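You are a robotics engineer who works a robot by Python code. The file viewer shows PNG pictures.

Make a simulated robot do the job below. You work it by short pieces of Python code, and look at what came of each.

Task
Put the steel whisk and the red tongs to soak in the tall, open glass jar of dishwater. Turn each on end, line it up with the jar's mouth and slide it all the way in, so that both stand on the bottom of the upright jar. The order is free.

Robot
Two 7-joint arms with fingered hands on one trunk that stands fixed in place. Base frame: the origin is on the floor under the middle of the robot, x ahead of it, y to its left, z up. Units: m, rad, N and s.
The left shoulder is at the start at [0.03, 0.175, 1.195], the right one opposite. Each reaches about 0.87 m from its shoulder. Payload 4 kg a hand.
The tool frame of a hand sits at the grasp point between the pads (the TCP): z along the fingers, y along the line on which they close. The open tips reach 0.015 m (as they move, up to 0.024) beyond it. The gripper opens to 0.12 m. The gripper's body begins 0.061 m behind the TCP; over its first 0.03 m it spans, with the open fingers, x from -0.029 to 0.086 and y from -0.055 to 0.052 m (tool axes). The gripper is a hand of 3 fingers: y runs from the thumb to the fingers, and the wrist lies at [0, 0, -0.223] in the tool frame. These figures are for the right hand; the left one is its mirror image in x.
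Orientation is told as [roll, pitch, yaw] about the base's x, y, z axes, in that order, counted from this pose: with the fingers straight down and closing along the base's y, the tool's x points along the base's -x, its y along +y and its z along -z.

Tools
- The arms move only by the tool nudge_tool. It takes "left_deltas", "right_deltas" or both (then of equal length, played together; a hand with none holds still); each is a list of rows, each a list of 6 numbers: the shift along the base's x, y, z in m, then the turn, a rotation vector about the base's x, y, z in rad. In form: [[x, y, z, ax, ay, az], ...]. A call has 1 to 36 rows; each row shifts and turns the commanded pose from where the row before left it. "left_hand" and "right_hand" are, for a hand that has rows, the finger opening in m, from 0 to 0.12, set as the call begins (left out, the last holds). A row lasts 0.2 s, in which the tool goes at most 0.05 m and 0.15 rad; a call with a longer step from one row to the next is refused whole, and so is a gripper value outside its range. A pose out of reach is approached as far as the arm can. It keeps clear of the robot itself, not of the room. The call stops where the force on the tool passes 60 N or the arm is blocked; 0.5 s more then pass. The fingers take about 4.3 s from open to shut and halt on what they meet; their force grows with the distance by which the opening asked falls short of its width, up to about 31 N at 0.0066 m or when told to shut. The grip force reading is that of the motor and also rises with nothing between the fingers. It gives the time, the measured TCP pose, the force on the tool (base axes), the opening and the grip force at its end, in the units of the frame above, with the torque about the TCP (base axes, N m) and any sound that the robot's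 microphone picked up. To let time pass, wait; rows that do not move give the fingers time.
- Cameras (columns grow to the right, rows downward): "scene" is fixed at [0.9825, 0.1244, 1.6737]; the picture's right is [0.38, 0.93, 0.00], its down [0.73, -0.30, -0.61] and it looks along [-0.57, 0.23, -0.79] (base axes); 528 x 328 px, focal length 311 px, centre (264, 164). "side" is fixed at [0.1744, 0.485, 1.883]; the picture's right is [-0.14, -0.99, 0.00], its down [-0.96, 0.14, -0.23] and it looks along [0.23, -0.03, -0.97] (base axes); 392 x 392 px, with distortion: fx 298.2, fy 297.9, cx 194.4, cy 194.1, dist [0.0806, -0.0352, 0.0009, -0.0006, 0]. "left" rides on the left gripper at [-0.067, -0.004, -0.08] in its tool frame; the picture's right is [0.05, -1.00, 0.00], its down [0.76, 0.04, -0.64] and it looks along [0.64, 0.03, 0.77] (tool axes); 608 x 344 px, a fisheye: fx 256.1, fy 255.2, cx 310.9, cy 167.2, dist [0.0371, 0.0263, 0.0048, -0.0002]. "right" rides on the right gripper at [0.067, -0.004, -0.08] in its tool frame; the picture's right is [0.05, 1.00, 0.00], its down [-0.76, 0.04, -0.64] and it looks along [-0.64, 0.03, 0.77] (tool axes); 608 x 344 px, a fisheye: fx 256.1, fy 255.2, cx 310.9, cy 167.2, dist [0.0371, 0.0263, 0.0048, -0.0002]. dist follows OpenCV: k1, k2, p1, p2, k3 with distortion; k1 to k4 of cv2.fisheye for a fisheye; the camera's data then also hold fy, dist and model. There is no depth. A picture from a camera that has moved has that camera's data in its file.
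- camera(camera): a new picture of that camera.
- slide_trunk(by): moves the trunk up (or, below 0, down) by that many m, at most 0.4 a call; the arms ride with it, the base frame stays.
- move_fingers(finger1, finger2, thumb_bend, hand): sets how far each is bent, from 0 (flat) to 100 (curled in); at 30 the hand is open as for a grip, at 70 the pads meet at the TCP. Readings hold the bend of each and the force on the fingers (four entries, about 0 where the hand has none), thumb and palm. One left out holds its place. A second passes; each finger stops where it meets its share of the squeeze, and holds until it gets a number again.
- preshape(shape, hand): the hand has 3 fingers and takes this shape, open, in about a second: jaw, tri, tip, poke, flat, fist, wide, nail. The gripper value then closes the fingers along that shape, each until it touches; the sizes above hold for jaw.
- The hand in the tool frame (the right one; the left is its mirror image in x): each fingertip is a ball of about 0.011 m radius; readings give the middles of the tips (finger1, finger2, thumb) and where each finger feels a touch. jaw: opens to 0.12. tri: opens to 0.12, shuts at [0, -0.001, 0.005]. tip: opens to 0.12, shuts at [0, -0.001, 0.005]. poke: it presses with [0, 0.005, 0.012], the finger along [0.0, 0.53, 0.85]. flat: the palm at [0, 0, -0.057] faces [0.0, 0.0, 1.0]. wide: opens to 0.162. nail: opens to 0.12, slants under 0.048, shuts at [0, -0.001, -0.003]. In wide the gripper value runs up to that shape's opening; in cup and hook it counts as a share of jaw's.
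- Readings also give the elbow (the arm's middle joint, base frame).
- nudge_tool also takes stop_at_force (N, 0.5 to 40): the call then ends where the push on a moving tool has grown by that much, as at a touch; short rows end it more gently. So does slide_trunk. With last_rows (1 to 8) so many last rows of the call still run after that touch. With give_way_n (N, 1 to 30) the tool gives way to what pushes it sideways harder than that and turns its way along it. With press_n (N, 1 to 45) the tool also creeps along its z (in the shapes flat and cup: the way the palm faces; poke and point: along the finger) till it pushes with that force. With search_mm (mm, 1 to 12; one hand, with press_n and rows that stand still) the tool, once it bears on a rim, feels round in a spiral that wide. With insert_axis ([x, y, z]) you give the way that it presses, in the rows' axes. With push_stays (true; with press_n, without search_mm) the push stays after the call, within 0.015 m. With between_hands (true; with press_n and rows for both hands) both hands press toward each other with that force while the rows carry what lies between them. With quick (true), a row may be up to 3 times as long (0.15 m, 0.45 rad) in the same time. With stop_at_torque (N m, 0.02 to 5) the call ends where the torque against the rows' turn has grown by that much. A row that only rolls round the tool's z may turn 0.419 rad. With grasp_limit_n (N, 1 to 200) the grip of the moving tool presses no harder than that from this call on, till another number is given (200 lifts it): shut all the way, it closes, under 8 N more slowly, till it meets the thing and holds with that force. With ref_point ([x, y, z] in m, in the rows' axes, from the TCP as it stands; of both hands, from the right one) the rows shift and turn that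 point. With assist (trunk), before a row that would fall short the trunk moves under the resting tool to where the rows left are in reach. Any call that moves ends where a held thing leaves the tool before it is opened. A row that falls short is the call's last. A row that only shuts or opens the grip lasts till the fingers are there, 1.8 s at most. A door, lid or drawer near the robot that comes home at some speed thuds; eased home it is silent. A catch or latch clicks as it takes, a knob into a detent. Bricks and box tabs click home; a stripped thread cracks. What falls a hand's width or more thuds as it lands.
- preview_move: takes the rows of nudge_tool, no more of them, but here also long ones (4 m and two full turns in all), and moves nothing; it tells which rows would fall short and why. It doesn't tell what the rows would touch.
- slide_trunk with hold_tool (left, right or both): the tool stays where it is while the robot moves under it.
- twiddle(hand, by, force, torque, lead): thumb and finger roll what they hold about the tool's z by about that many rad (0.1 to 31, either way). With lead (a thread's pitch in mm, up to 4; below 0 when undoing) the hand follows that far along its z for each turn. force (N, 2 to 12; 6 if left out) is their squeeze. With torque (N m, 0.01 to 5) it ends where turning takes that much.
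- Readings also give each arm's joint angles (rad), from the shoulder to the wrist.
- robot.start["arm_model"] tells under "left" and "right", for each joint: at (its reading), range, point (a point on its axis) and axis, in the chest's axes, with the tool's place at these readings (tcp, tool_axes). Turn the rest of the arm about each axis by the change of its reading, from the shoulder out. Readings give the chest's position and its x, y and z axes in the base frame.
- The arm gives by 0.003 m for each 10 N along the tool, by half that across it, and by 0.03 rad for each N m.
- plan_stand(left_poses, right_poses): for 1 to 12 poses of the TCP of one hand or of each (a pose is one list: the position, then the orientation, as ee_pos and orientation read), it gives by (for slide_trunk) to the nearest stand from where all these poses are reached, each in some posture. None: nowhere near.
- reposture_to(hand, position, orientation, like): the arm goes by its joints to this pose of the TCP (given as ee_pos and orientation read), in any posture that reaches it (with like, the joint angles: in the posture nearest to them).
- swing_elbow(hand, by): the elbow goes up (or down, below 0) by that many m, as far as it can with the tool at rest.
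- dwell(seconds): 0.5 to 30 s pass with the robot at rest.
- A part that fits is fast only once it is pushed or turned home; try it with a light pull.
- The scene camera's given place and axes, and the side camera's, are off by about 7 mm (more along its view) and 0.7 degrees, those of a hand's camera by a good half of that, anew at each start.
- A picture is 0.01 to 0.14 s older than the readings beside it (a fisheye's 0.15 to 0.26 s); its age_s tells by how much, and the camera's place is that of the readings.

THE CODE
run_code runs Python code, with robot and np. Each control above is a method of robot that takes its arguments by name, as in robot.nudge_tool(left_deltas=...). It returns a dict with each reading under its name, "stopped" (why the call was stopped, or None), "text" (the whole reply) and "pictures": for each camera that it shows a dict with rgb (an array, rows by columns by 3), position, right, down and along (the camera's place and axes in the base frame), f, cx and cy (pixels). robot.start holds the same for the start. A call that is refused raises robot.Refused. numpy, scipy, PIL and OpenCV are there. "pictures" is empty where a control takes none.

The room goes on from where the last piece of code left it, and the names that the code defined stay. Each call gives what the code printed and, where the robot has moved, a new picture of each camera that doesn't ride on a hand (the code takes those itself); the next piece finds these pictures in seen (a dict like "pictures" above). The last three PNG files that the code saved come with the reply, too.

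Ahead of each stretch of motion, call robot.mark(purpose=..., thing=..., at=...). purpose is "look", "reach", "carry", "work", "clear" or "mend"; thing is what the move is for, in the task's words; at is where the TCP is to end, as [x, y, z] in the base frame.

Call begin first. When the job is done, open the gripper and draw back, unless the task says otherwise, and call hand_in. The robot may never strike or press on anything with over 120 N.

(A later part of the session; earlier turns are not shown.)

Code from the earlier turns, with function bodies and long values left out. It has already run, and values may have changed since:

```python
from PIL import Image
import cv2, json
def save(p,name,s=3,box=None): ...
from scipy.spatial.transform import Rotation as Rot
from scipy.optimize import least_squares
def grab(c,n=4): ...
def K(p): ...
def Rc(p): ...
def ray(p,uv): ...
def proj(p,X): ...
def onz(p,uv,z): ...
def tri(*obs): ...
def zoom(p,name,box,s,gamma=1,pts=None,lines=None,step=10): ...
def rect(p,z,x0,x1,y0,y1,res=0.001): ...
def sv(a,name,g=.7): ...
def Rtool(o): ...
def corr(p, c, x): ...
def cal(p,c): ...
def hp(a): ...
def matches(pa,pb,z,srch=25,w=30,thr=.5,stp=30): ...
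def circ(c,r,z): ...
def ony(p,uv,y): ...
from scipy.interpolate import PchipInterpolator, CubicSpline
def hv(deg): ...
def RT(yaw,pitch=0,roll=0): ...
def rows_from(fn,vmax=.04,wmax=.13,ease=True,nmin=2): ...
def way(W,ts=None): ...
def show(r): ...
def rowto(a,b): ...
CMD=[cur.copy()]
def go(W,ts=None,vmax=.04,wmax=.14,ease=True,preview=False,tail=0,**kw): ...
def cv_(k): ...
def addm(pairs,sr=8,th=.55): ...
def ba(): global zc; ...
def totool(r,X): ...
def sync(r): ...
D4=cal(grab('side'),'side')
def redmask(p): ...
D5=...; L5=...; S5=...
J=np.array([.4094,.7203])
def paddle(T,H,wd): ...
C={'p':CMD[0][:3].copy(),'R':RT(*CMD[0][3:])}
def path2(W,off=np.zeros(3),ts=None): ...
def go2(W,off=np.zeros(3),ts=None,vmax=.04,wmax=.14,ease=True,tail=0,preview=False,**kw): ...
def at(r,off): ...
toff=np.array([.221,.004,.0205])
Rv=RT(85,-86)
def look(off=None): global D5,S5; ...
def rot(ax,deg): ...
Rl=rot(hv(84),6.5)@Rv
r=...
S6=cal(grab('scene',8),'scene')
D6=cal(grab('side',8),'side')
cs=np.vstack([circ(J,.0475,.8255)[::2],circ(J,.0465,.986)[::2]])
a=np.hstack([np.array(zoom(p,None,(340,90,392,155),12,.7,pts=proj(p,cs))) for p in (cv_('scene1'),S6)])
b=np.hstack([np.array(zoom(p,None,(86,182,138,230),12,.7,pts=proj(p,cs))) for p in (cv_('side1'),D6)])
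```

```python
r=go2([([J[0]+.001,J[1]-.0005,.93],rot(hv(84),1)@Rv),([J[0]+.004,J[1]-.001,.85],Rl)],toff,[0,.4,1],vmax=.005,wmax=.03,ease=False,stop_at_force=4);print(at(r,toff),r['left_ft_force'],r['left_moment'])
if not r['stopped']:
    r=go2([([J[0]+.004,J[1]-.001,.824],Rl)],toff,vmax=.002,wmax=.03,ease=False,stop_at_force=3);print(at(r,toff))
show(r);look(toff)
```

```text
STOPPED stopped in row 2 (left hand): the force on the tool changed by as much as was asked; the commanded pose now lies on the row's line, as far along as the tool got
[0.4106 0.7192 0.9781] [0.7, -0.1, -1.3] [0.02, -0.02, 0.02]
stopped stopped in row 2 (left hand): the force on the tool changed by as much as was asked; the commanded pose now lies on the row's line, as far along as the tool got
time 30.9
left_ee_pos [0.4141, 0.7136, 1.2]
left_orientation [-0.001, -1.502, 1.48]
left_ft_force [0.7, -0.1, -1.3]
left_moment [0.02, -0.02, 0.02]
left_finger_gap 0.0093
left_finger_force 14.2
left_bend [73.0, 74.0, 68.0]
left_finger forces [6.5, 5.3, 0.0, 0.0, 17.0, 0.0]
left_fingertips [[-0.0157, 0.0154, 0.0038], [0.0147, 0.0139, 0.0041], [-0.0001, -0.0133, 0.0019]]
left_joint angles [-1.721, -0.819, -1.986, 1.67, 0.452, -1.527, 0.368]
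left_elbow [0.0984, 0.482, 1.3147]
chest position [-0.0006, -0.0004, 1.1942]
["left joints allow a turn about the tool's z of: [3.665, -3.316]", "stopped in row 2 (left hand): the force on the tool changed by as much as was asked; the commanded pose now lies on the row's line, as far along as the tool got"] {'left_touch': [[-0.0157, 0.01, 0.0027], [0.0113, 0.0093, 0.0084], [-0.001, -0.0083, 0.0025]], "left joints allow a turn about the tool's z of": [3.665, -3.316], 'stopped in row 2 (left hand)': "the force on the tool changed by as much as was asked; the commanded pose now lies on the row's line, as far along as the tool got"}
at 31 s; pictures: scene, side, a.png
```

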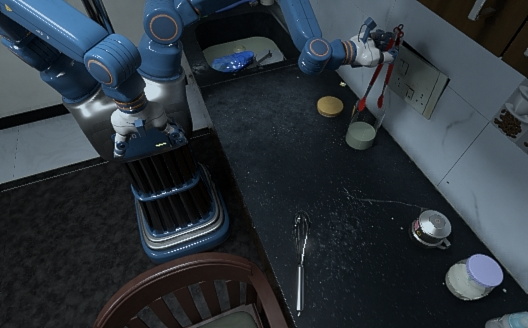

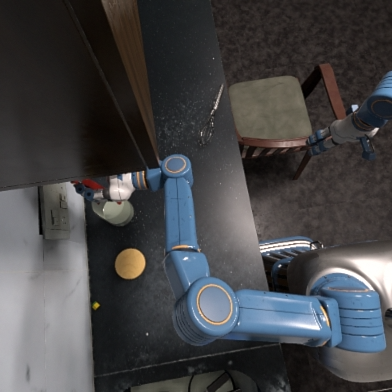

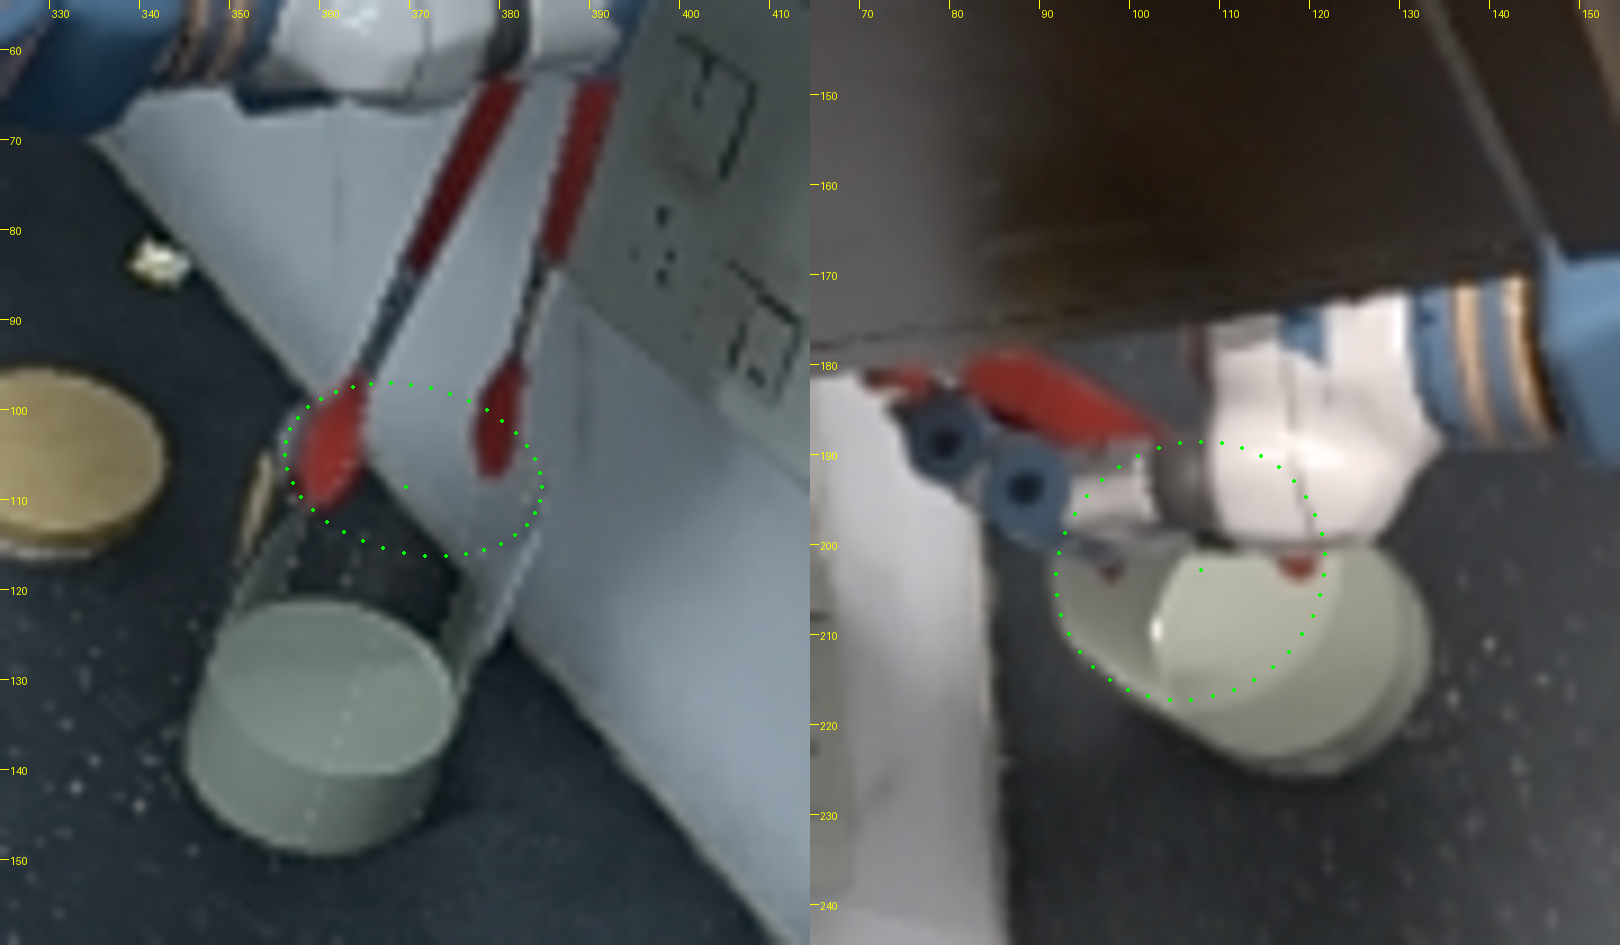

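```python
L6=cal(grab('left'),'left')
a=np.hstack([np.array(zoom(p,None,(220,0,400,344),4,.7,step=20)) for p in (L5,L6)])
Image.fromarray(a).save('a.png')
a=np.hstack([np.array(zoom(p,None,(345,85,392,120),16,.7,pts=proj(p,circ(J,.045,.986)))) for p in (S6,S5)])
Image.fromarray(a).save('b.png')
for i in range(2):
    q=robot.dwell(seconds=.5);print(q['left_ft_force'],q.get('left_mean force'),q['left_moment'],q['left_finger forces'],q['left_touch'])
```

```text
[0.2, 0.1, -0.3] [-0.1, -0.32, 0.32] [-0.03, -0.01, -0.01] [6.0, 5.2, 0.0, 0.0, 16.5, 0.0] [[-0.0158, 0.0108, 0.0019], [0.0111, 0.0085, 0.0081], [-0.0011, -0.0083, 0.0031]]
[0.1, 0.0, -0.7] [-0.1, 0.17, -0.07] [-0.01, 0.0, -0.01] [6.1, 5.3, 0.1, 0.0, 16.4, 0.0] [[-0.0155, 0.0096, 0.0013], [0.0125, 0.0095, 0.0076], [-0.0016, -0.0086, 0.0029]]
at 32 s; pictures: scene, side, a.png, b.png
```

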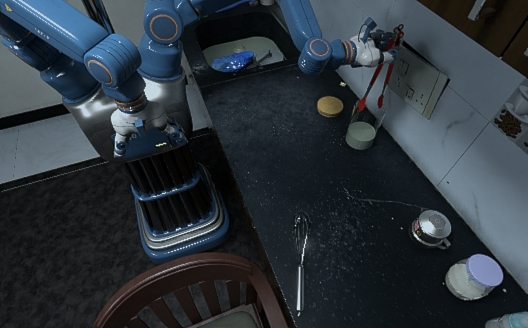

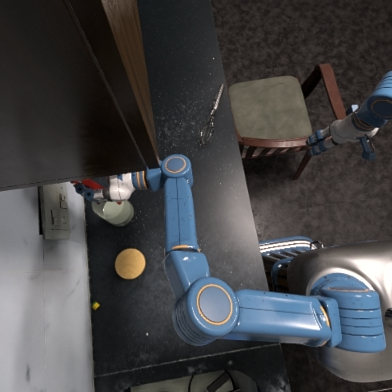

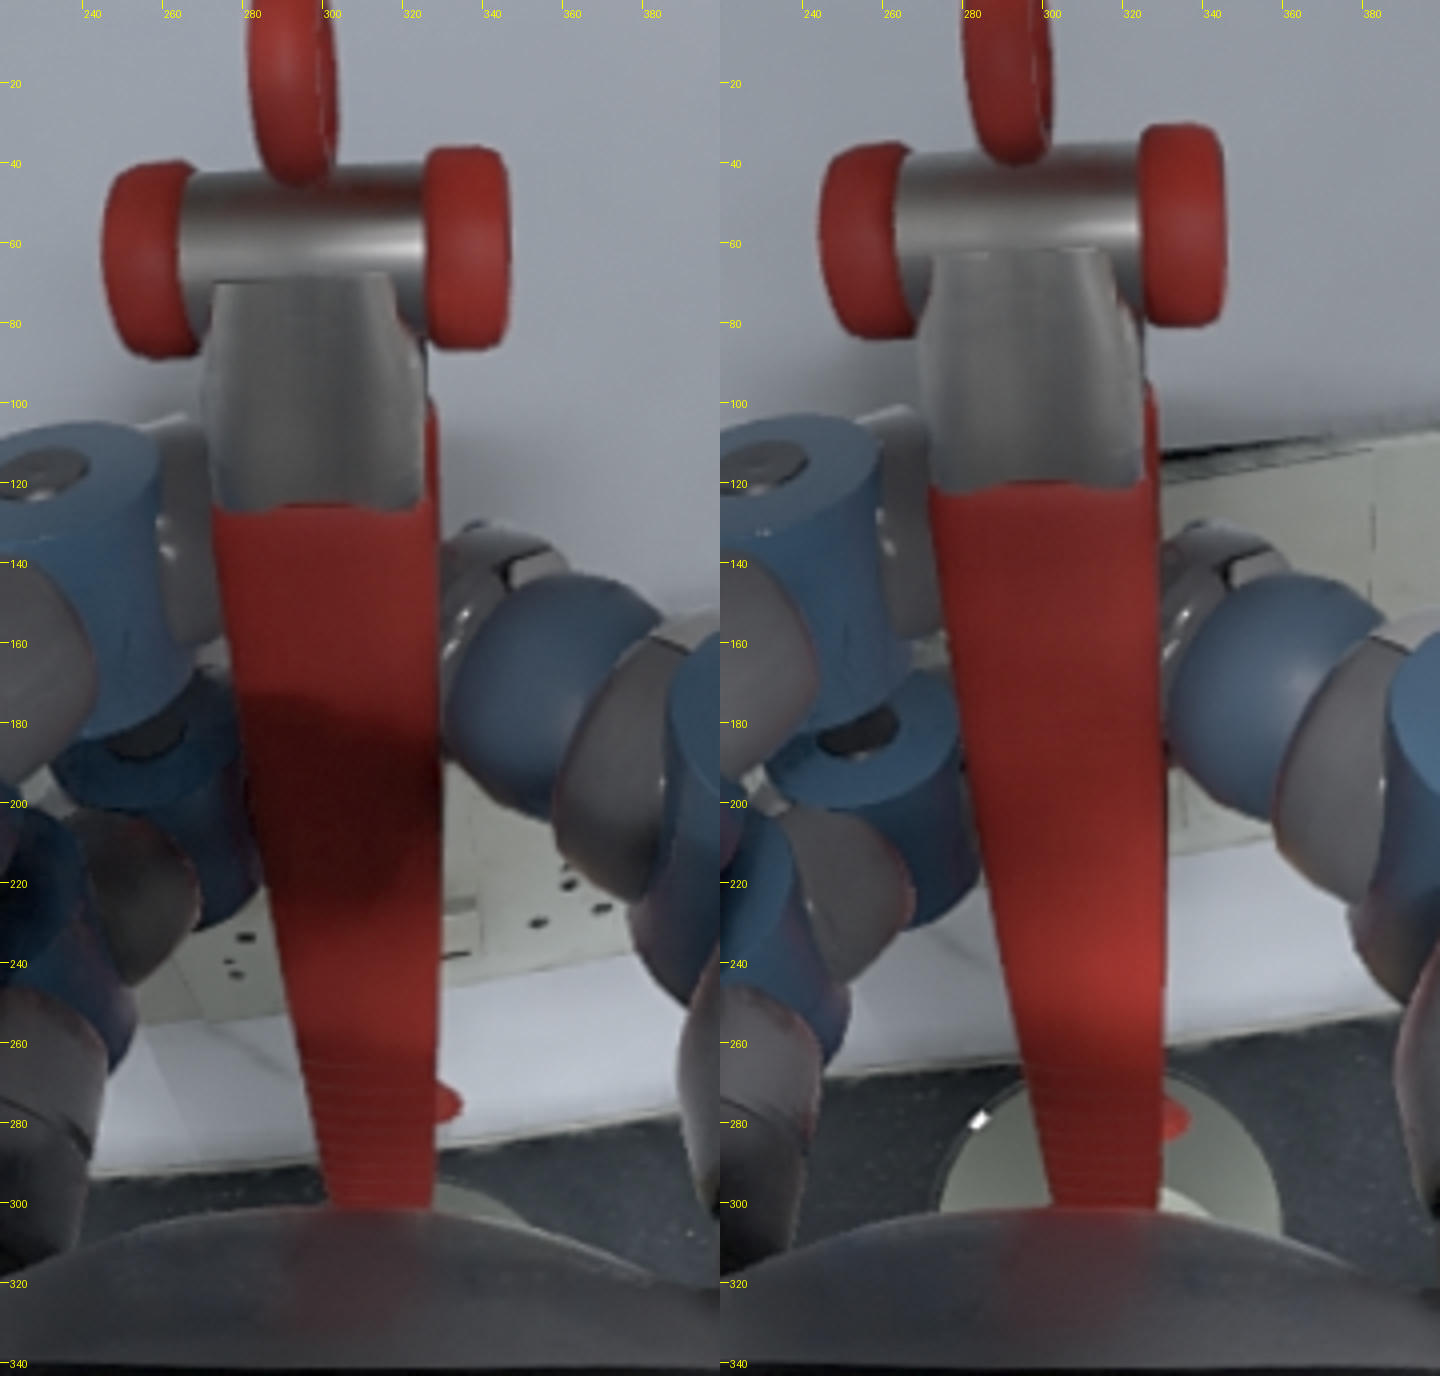

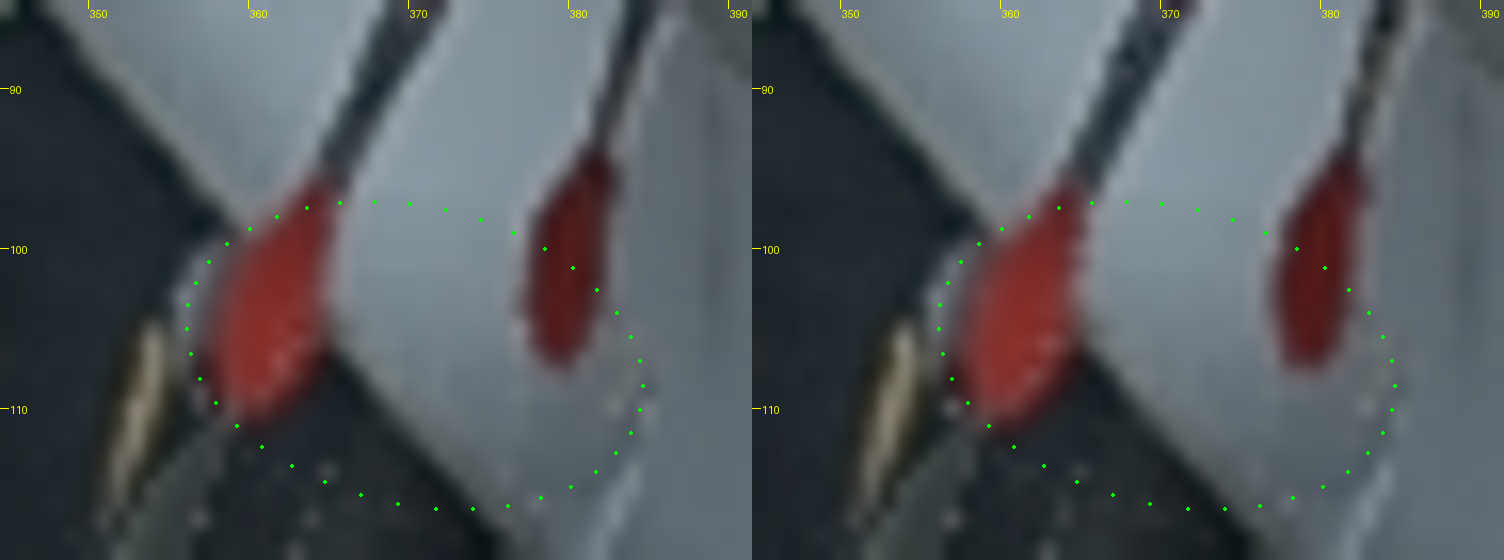

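```python
Rn=Rtool(r['left_orientation']);pn=np.array(r['left_ee_pos'])
def onpl(p,uv,P_,n):
    o,d=ray(p,uv);return o+d*((P_-o)@n)/(d@n)
rim=np.array([onz(L6,uv,.986) for uv in [(274.3,303),(276.5,291),(283,279),(295.5,270),(331,268),(343,274),(353.5,285.5),(359.5,305)]])
s=least_squares(lambda x:np.linalg.norm(rim[:,:2]-x[:2],axis=1)-x[2],[*J,.046]);print(s.x,s.fun)
print('far paddle +x edge',onz(L6,(337,279),1.0),onz(L6,(337,279),1.0)[:2]-s.x[:2])
m=redmask(L6);a0=pn+Rn@[-.04,0,-.003];a1=pn+Rn@[.22,0,-.015];n=np.cross(a1-a0,Rn[:,1]);E=[]
for v in range(130,300,15):
    xs=np.nonzero(m[v,265:331]>25)[0]+265
    A=onpl(L6,(xs.min()-.5,v),a0,n);B=onpl(L6,(xs.max()+.5,v),a0,n);print(v,totool(r,A),totool(r,B));E.append(totool(r,A))
E=np.array(E);k=np.polyfit(E[:,0],E[:,1],1);print('near tip',pn+Rn@[.22,np.polyval(k,.22)-.009,-.014])
print('side -x edges',onz(D5,(118.5,204.2),.998),onz(D5,(98,204.4),.998))
sv(cv2.resize(rect(D4,.957,.18,.28,.51,.61,.0005),None,fx=4,fy=4),'b.png')
zoom(L6,'a.png',(260,250,375,320),12,.7,pts=proj(L6,np.vstack([circ(J,.0465,.986),circ(J,.0455,.872)])))
```

```text
[0.4102 0.718  0.0465] [-0.0009 -0.0001  0.0011  0.0004 -0.0007 -0.0003 -0.0001  0.0006]
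far paddle +x edge [0.4358 0.7384 1.    ] [0.0256 0.0204]
130 [-0.0182  0.0102 -0.004 ] [-0.0171 -0.0093 -0.0041]
145 [-0.012   0.0103 -0.0043] [-0.0109 -0.0092 -0.0043]
160 [-0.0054  0.0105 -0.0046] [-0.0043 -0.0091 -0.0046]
175 [ 0.0019  0.0103 -0.0049] [ 0.0029 -0.0091 -0.005 ]
190 [ 0.0099  0.0106 -0.0053] [ 0.0109 -0.0094 -0.0054]
205 [ 0.0188  0.0109 -0.0057] [ 0.0198 -0.0094 -0.0058]
220 [ 0.0288  0.0108 -0.0062] [ 0.0299 -0.0094 -0.0062]
235 [ 0.0403  0.0112 -0.0067] [ 0.0414 -0.0093 -0.0068]
250 [ 0.0537  0.0112 -0.0073] [ 0.0548 -0.0094 -0.0074]
265 [ 0.0695  0.0107 -0.0081] [ 0.0706 -0.0094 -0.0081]
280 [ 0.0887  0.0107 -0.0089] [ 0.0899 -0.0095 -0.009 ]
295 [ 0.1125  0.0108 -0.01  ] [ 0.1137 -0.0089 -0.0101]
near tip [0.4089 0.6849 0.9815]
side -x edges [0.3963 0.6831 0.998 ] [0.4054 0.7435 0.998 ]
at 32 s; pictures: b.png, a.png
```

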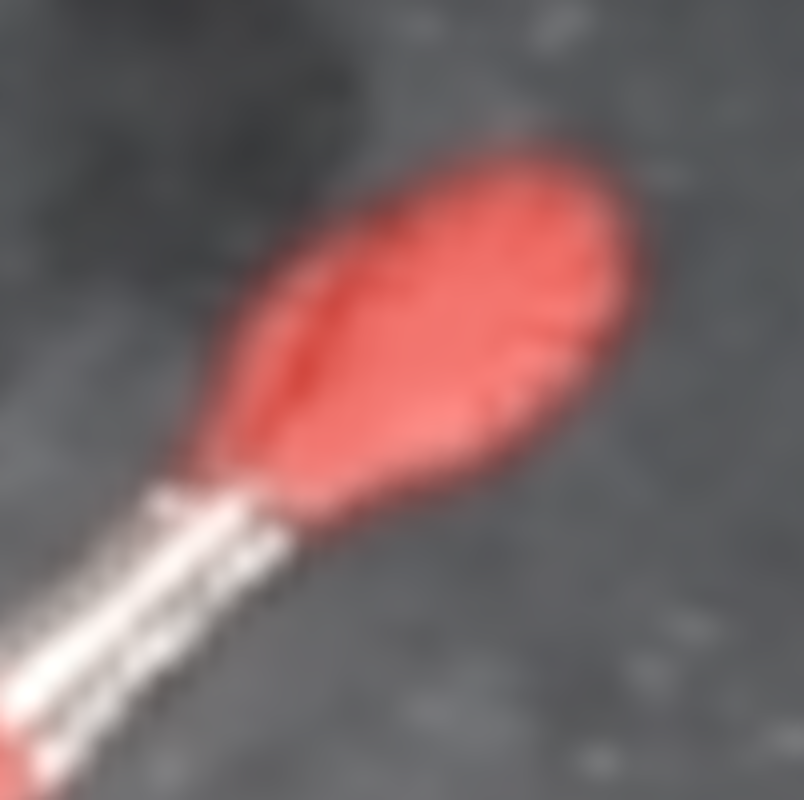

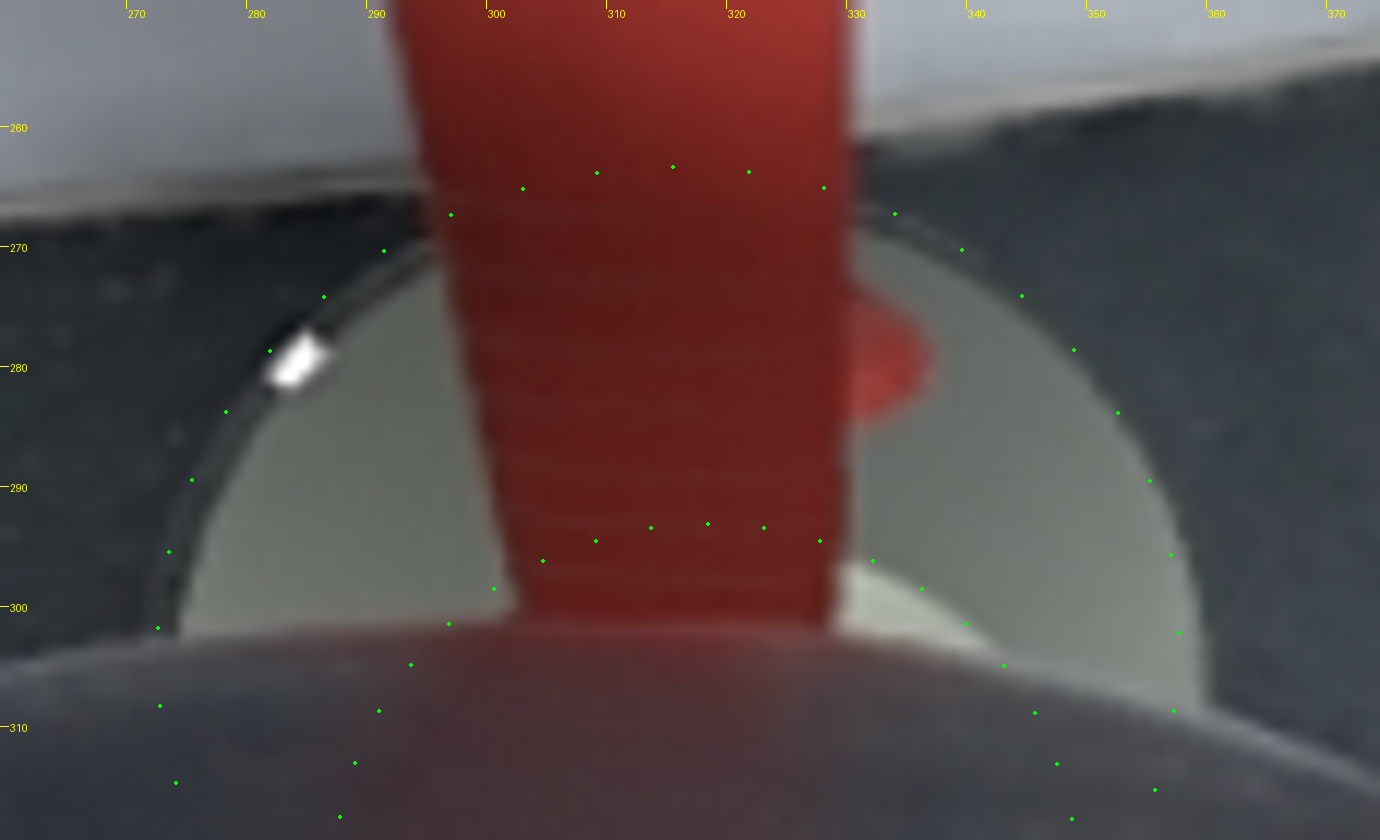

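```python
J=np.array([.4097,.7197])
toff=totool(r,[J[0]+.0052,J[1]-.007,.980]);print(toff)
Rv=RT(85,-87);Rl=rot(hv(83),7.5)@Rv
robot.mark(purpose='mend',thing='red tongs',at=[.409,.72,1.2])
r=go2([([J[0]+.002,J[1]-.003,.984],Rv),([J[0],J[1],.982],Rv)],toff,vmax=.004,wmax=.03,ease=False);print(at(r,toff))
robot.mark(purpose='carry',thing='red tongs',at=[.44,.715,1.047])
r=go2([([J[0]+.001,J[1],.93],rot(hv(83),1.5)@Rv),([J[0]+.003,J[1]-.0005,.85],Rl)],toff,[0,.4,1],vmax=.005,wmax=.03,ease=False,stop_at_force=3);print(at(r,toff),r['left_ft_force'],r['left_moment'])
if not r['stopped']:
    r=go2([([J[0]+.003,J[1]-.0005,.822],Rl)],toff,vmax=.002,wmax=.03,ease=False,stop_at_force=2.5);print(at(r,toff))
show(r);look(toff);L6=cal(grab('left'),'left');zoom(L6,'b.png',(150,0,480,344),3,.7,step=20,pts=proj(L6,circ(J,.0465,.986)))
```

```text
[ 0.2195 -0.0009  0.0143]
[0.4087 0.7188 0.9828]
[0.4125 0.7177 0.8494] [0.0, -1.4, -1.0] [0.01, 0.01, 0.02]
STOPPED stopped in row 15 (left hand): the force on the tool changed by as much as was asked; the commanded pose now lies on the row's line, as far along as the tool got
[0.4124 0.7164 0.8266]
stopped stopped in row 15 (left hand): the force on the tool changed by as much as was asked; the commanded pose now lies on the row's line, as far along as the tool got
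time 42.6
left_ee_pos [0.4396, 0.7116, 1.0449]
left_orientation [1.182, -1.431, 0.311]
left_ft_force [-0.4, -0.3, -2.3]
left_moment [0.03, 0.02, -0.01]
left_finger_gap 0.0091
left_finger_force 14.1
left_bend [73.0, 74.0, 68.0]
left_finger forces [7.2, 4.0, 0.0, 0.0, 16.7, 0.1]
left_fingertips [[-0.0152, 0.0153, 0.0036], [0.0152, 0.0128, 0.004], [-0.0001, -0.0133, 0.0019]]
left_joint angles [-1.857, -1.171, -2.166, 1.475, 0.19, -1.587, 0.36]
left_elbow [0.142, 0.491, 1.1982]
chest position [-0.0002, 0.0007, 1.1921]
["left joints allow a turn about the tool's z of: [3.491, -2.967]", "stopped in row 15 (left hand): the force on the tool changed by as much as was asked; the commanded pose now lies on the row's line, as far along as the tool got"] {'left_touch': [[-0.0158, 0.0105, 0.0032], [0.0121, 0.0091, 0.0069], [-0.0007, -0.0081, 0.0032]], "left joints allow a turn about the tool's z of": [3.491, -2.967], 'stopped in row 15 (left hand)': "the force on the tool changed by as much as was asked; the commanded pose now lies on the row's line, as far along as the tool got"}
at 43 s; pictures: scene, side, a.png, b.png
```

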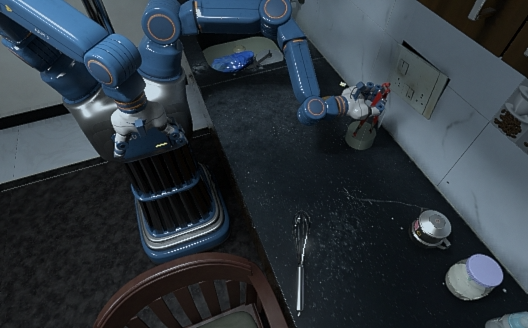

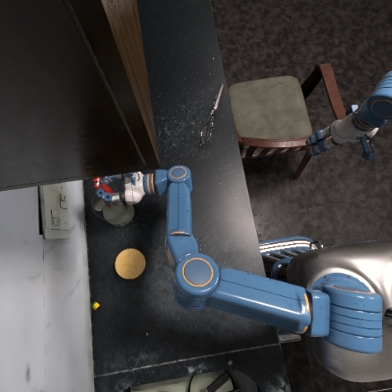

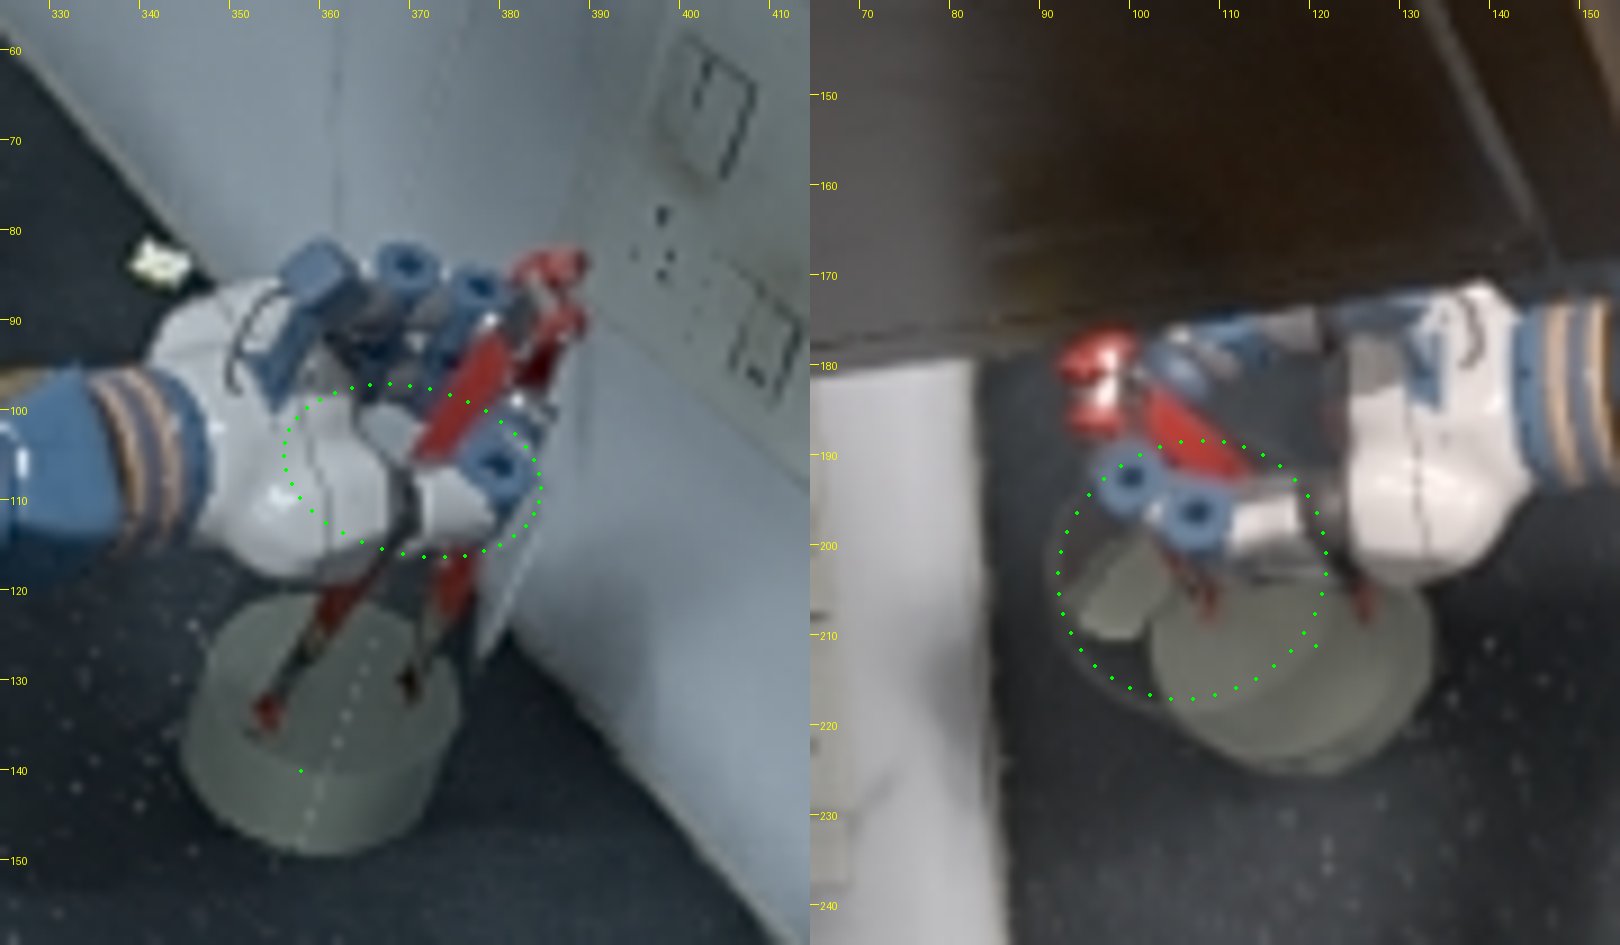

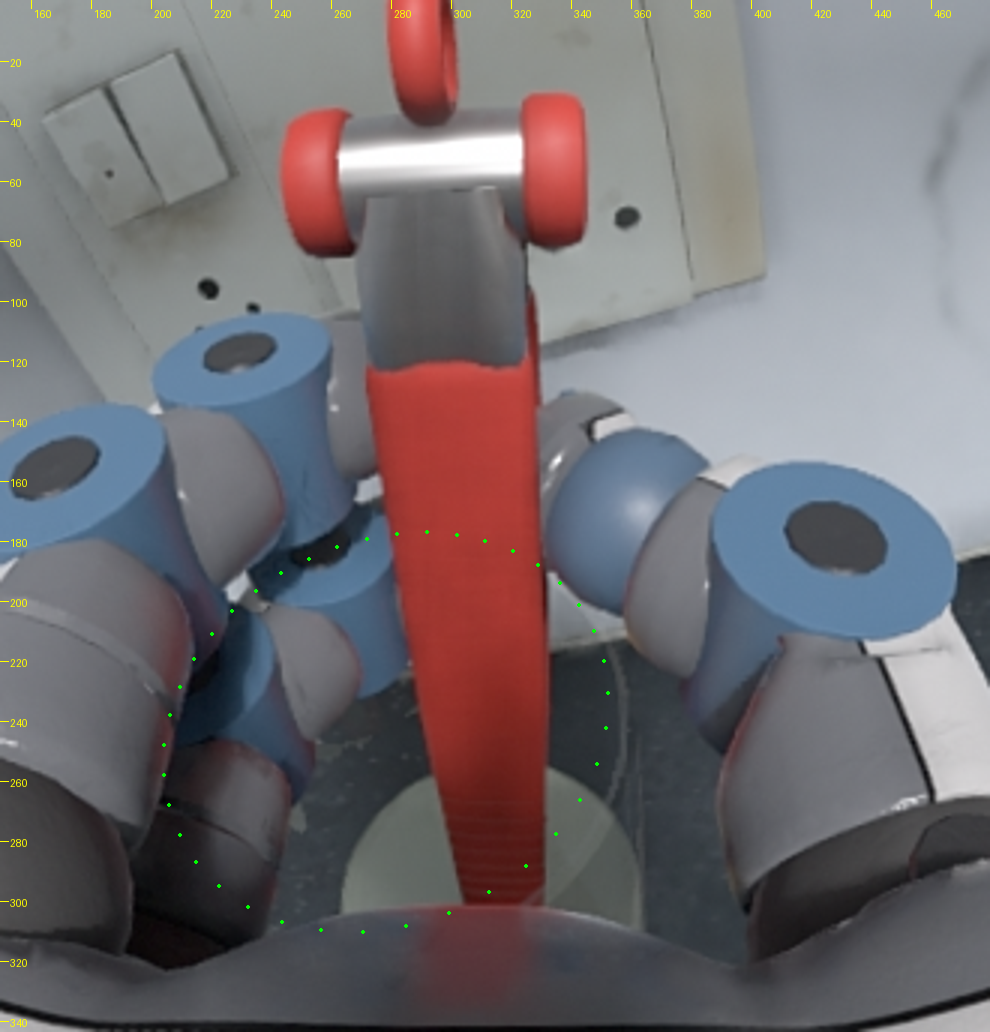

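```python
pb=C['p']-.09*C['R'][:,2]+[0,0,.01]
robot.mark(purpose='clear',thing='red tongs',at=[float(x) for x in pb])
r=robot.nudge_tool(left_deltas=[[0]*6],left_hand=.06);print(r['left_finger_gap'],r['left_finger forces'])
if r['left_finger_gap']>.045:
    r=go2([(pb,C['R'])],vmax=.025,left_hand=.08)
show(r);look();L7=cal(grab('left'),'left');zoom(L7,'b.png',(100,0,520,344),3,.7,step=20,pts=proj(L7,circ(J,.0465,.986)))
S,D=cv_('scene1'),cv_('side1')
print(tri((S,(299.5,310)),(D,(222.3,83.5))),tri((S,(300.4,264.5)),(D,(214.5,108.8))),tri((S,(301,210)),(D,(201.7,145))))
print(onz(S,(299.5,310),.834),onz(S,(300.4,264.5),.842),onz(S,(301,210),.853))
```

```text
0.0588 [0.0, 0.1, 0.0, 0.0, 0.0, 0.1]
stopped None
time 45.8
left_ee_pos [0.4316, 0.6224, 1.0587]
left_orientation [1.184, -1.43, 0.306]
left_ft_force [0.1, 0.1, 0.5]
left_moment [-0.01, 0.04, 0.0]
left_finger_gap 0.0799
left_finger_force 0.0
left_bend [44.0, 44.0, 43.0]
left_finger forces [0.0, 0.1, 0.0, 0.0, 0.0, 0.1]
left_fingertips [[-0.0149, 0.0496, 0.0046], [0.0147, 0.0501, 0.0059], [0.0007, -0.0522, 0.0022]]
left_joint angles [-1.864, -1.15, -2.117, 1.765, 0.215, -1.874, 0.367]
left_elbow [0.1505, 0.4878, 1.2058]
chest position [-0.0002, 0.0007, 1.1921]
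["left joints allow a turn about the tool's z of: [3.665, -2.967]"] {"left joints allow a turn about the tool's z of": [3.665, -2.967]}
(array([0.8525, 0.2698, 0.8464]), [0.0008, 0.0008]) (array([0.7507, 0.3194, 0.8471]), [0.0021, 0.0021]) (array([0.6073, 0.3911, 0.8562]), [0.0004, 0.0004])
[0.8509 0.2727 0.834 ] [0.7501 0.3226 0.842 ] [0.606  0.3924 0.853 ]
at 46 s; pictures: scene, side, a.png, b.png
```

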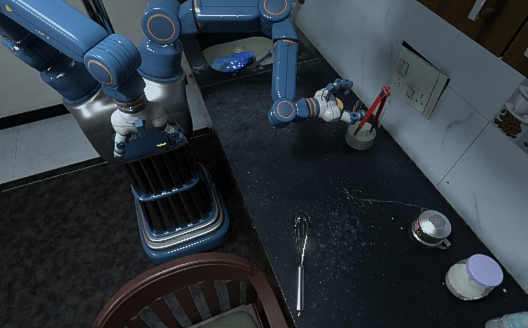

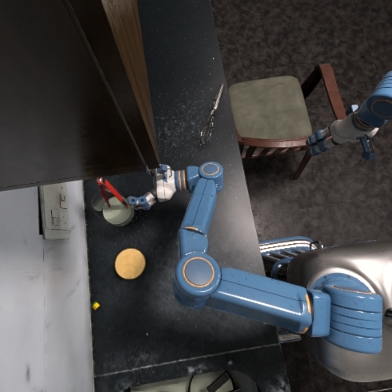

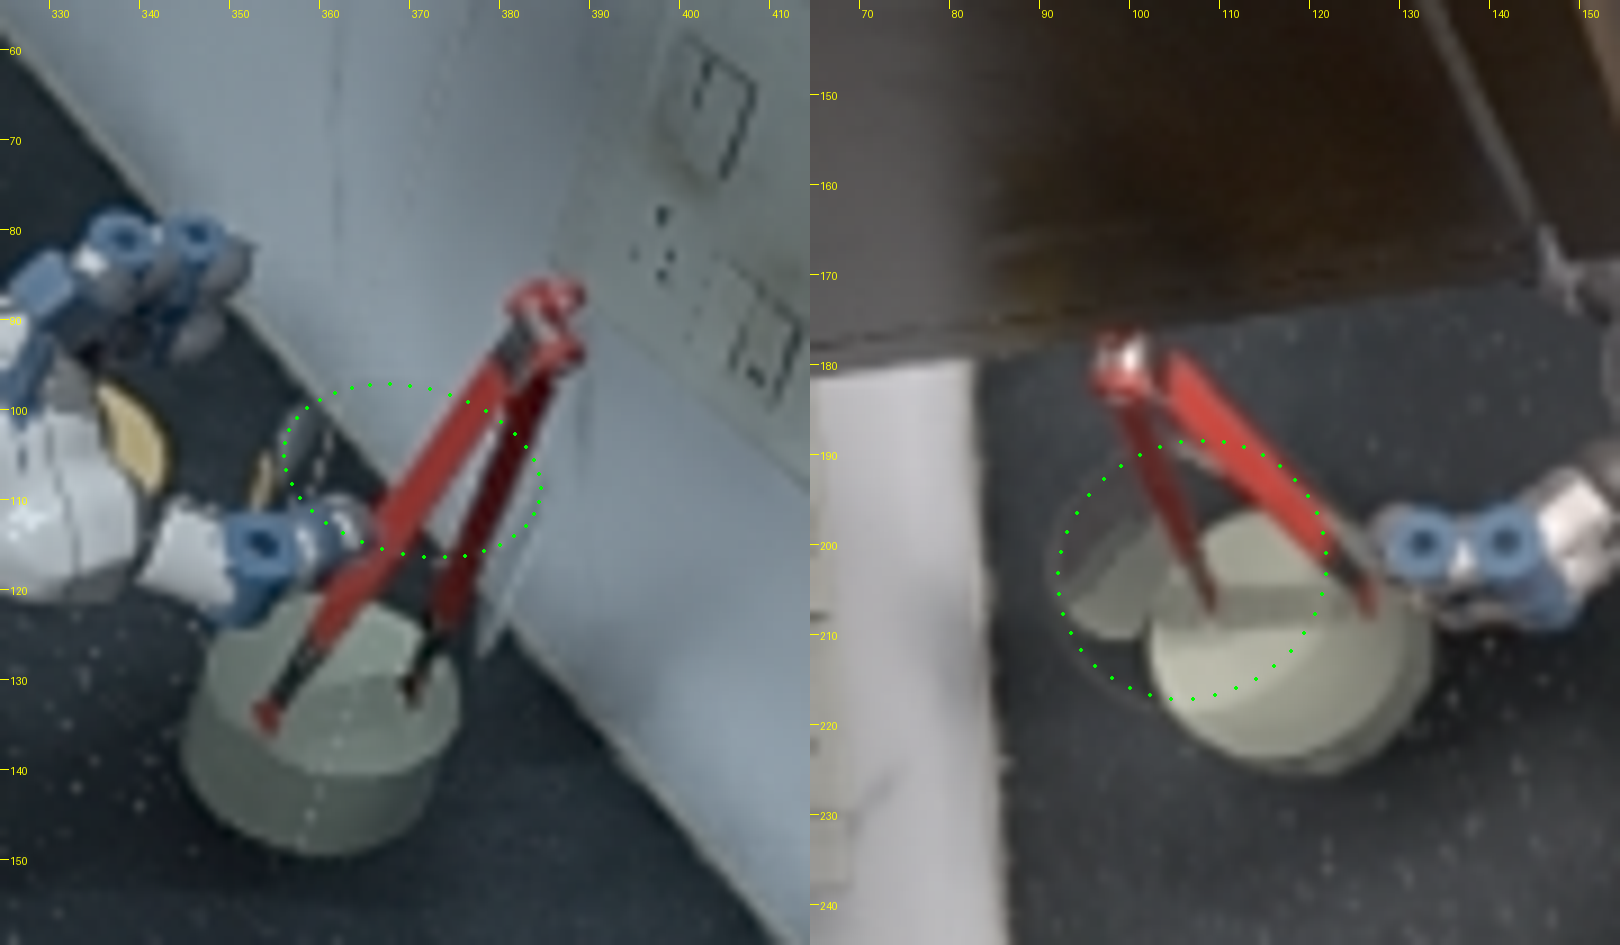

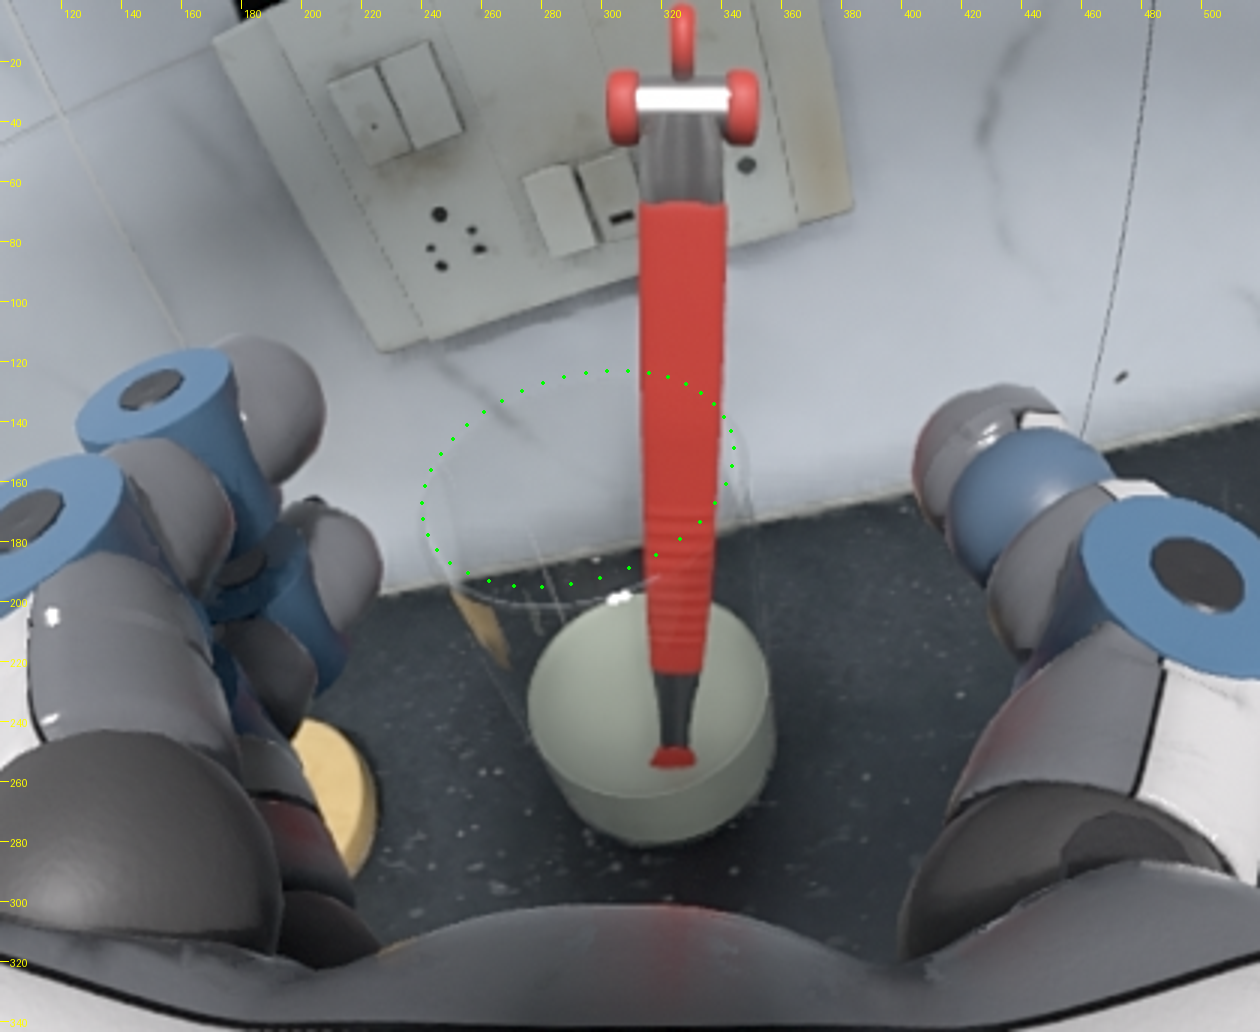

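```python
wt=np.array([.6065,.392,0]);wd=hv(-26.2)
gb=wt+.05*wd;Rb=RT(-26.2,-13)
preb=np.r_[gb[:2],.856]-.075*Rb[:,2]
print(gb,preb)
Wa=[([.46,.56,1.06],RT(62,-72)),([.55,.46,1.01],RT(15,-40)),(preb,Rb)]
go2(Wa,ts=[0,.22,.62,1],preview=True)
go2(Wa+[(np.r_[gb[:2],.856],Rb)],preview=True)
```

```text
[0.6514 0.3699 0.    ] [0.6362 0.3774 0.9291]
19 left hand would fall short: row 19 (row 19: joint 1, 2 at its end (1 is at the shoulder); short by 0.008 m and 0.052 rad; another posture of the arm reaches the last pose; with assist the robot looks for a place from which the rows are in reach)
left fingertips at the last pose, as now bent (base frame): [[0.672, 0.417, 0.925], [0.646, 0.43, 0.918], [0.613, 0.332, 0.924]]
21 left hand would fall short: row 19, 20 (row 19: joint 1, 2 at its end (1 is at the shoulder); short by 0.038 m and 0.035 rad; another posture of the arm reaches the last pose; with assist the robot looks for a place from which the rows are in reach)
left fingertips at the last pose, as now bent (base frame): [[0.688, 0.409, 0.852], [0.661, 0.422, 0.846], [0.629, 0.325, 0.851]]
at 46 s; pictures: scene, side
```

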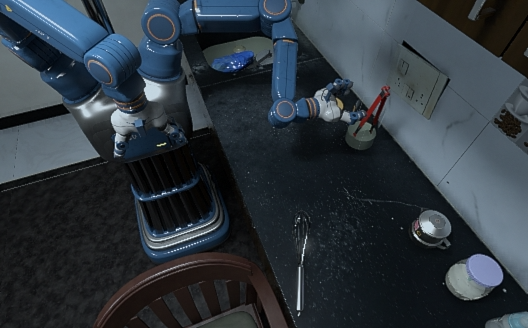

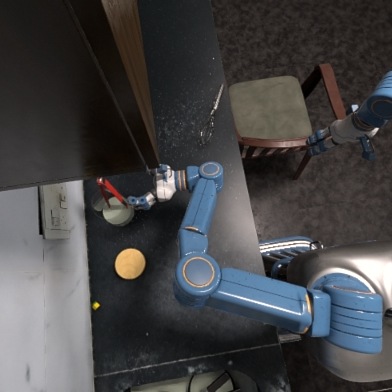

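```python
AM=robot.start['arm_model']['left'];chest=np.array([0,0,1.193])
def fk(q,AM=AM):
    R=np.eye(3);t=np.zeros(3);pts=[]
    for i in range(7):
        p=np.array(AM['point'][i]);pts.append(R@p+t+chest)
        Ri=Rot.from_rotvec(np.array(AM['axis'][i])*(q[i]-AM['at'][i])).as_matrix()
        t=R@(p-Ri@p)+t;R=R@Ri
    return R@np.array(AM['tcp'])+t+chest,R@np.array(AM['tool_axes']).T,np.array(pts)
rg=np.array(AM['range'])
def ik(p,R,q0,w=.01):
    def f(q):
        a,b,_=fk(q);return np.r_[(a-p)*5,Rot.from_matrix(b@R.T).as_rotvec(),w*(q-q0)]
    s=least_squares(f,np.clip(q0,rg[:,0]+.02,rg[:,1]-.02),bounds=(rg[:,0],rg[:,1]));return s.x,np.linalg.norm(s.fun[:6])
q0=np.array(r['left_joint angles']);print(fk(q0)[0],r['left_ee_pos'])
for seed in ([.3,1.0,0,.9,-.3,1.,.6],[.6,1.0,.8,.9,.3,1.,.6],[.1,1.,-.8,.9,-.8,1,.6]):
    q1,e=ik(preb,Rb,np.array(seed));print(q1,e,fk(q1)[2][3])
    for u in np.linspace(0,1,9):
        p,R,pts=fk(q0+(q1-q0)*u);print('   ',p,pts[5],pts[3])
```

```text
[0.4311 0.6233 1.0594] [0.4316, 0.6224, 1.0587]
[ 0.3831  1.0816 -0.003   0.9084 -0.1898  0.8767  0.7952] 3.3669877925614e-05 [0.3177 0.3268 1.2705]
    [0.4311 0.6233 1.0594] [0.4141 0.4016 1.0711] [0.1492 0.4874 1.2058]
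    [0.3845 0.7444 1.2562] [0.3652 0.5253 1.2217] [0.0675 0.4906 1.298 ]
    [0.3429 0.7568 1.4763] [0.3029 0.5599 1.3804] [0.0149 0.4472 1.3874]
    [0.3699 0.6672 1.6455] [0.2828 0.5145 1.5089] [0.0102 0.377  1.4594]
    [0.4812 0.5385 1.6949] [0.3283 0.4332 1.572 ] [0.0554 0.307  1.4997]
    [0.6261 0.4397 1.5989] [0.4215 0.3653 1.5522] [0.1352 0.2614 1.4989]
    [0.7245 0.3975 1.3902] [0.5199 0.3396 1.4563] [0.223 0.253 1.455]
    [0.7251 0.3896 1.142 ] [0.5833 0.3566 1.3103] [0.2907 0.2798 1.3745]
    [0.6362 0.3774 0.9291] [0.5914 0.3995 1.146 ] [0.3177 0.3268 1.2705]
[ 0.4258  1.0834  0.0981  0.9083 -0.3018  0.8867  0.8462] 0.00013812405081117945 [0.3141 0.3351 1.267 ]
    [0.4311 0.6233 1.0594] [0.4141 0.4016 1.0711] [0.1492 0.4874 1.2058]
    [0.3846 0.744  1.2627] [0.3647 0.5255 1.2251] [0.0662 0.4907 1.2984]
    [0.3429 0.7512 1.4886] [0.3017 0.5577 1.3865] [0.0132 0.4465 1.3883]
    [0.3727 0.6535 1.6582] [0.283  0.5084 1.5152] [0.0091 0.3755 1.4604]
    [0.4881 0.5198 1.7015] [0.3313 0.4243 1.5756] [0.0557 0.3058 1.5002]
    [0.6342 0.4217 1.5972] [0.4264 0.3563 1.5515] [0.1368 0.2618 1.4982]
    [0.7296 0.3843 1.3838] [0.5243 0.3325 1.4525] [0.2246 0.2561 1.4529]
    [0.7264 0.3825 1.1371] [0.5854 0.3525 1.3067] [0.2904 0.2858 1.3714]
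    [0.6362 0.3774 0.9291] [0.5914 0.3995 1.146 ] [0.3141 0.3351 1.267 ]
[ 0.3329  1.0844 -0.122   0.9085 -0.0564  0.8708  0.7333] 0.00010056396363624425 [0.322  0.3167 1.2735]
    [0.4311 0.6233 1.0594] [0.4141 0.4016 1.0711] [0.1492 0.4874 1.2058]
    [0.3844 0.7447 1.2488] [0.3658 0.525  1.2179] [0.069  0.4906 1.2977]
    [0.343  0.7627 1.4622] [0.3042 0.5622 1.3737] [0.0171 0.4478 1.3867]
    [0.3671 0.6819 1.6305] [0.2828 0.521  1.5018] [0.0118 0.3783 1.4585]
    [0.4737 0.559  1.6861] [0.3253 0.4427 1.5677] [0.0555 0.308  1.4993]
    [0.6169 0.4596 1.5993] [0.4164 0.3751 1.5525] [0.134  0.2605 1.4995]
    [0.7183 0.4122 1.3964] [0.5152 0.3471 1.4602] [0.2219 0.249  1.457 ]
    [0.7235 0.3973 1.1471] [0.581  0.3609 1.3143] [0.2915 0.2723 1.3775]
    [0.6362 0.3774 0.9291] [0.5914 0.3994 1.146 ] [0.322  0.3167 1.2735]
at 46 s; pictures: none, as the robot has not moved
```

```python
cands={}
for nm,(p1,R1,p2,R2) in {
 'a':([.39,.54,1.10],RT(65,-62),[.33,.36,1.12],RT(10,-15)),
 'b':([.39,.54,1.10],RT(65,-62),[.30,.28,1.10],RT(5,-15)),
 'c':([.39,.54,1.12],RT(65,-62),[.36,.32,1.20],RT(5,-18)),
 'd':([.37,.54,1.10],RT(65,-58),[.26,.34,1.08],RT(10,-12)),
 'e':([.39,.52,1.12],RT(62,-60),[.34,.24,1.17],RT(0,-18)),
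 }.items():
    Wa=[(p1,R1),(p2,R2),([.5,.33,1.03],RT(-18,-14)),(preb,Rb)]
    fn=path2(Wa+[(np.r_[gb[:2],.856],Rb)]);rows=rows_from(fn,.045,.14)
    print(nm,len(rows),robot.preview_move(left_deltas=rows)['text'].split('left fingertips')[0]);cands[nm]=Wa
```

```text
a 26 every row is in reach

b 26 every row is in reach

c 26 every row is in reach

d 27 every row is in reach

e 27 every row is in reach
at 46 s; pictures: scene, side
```

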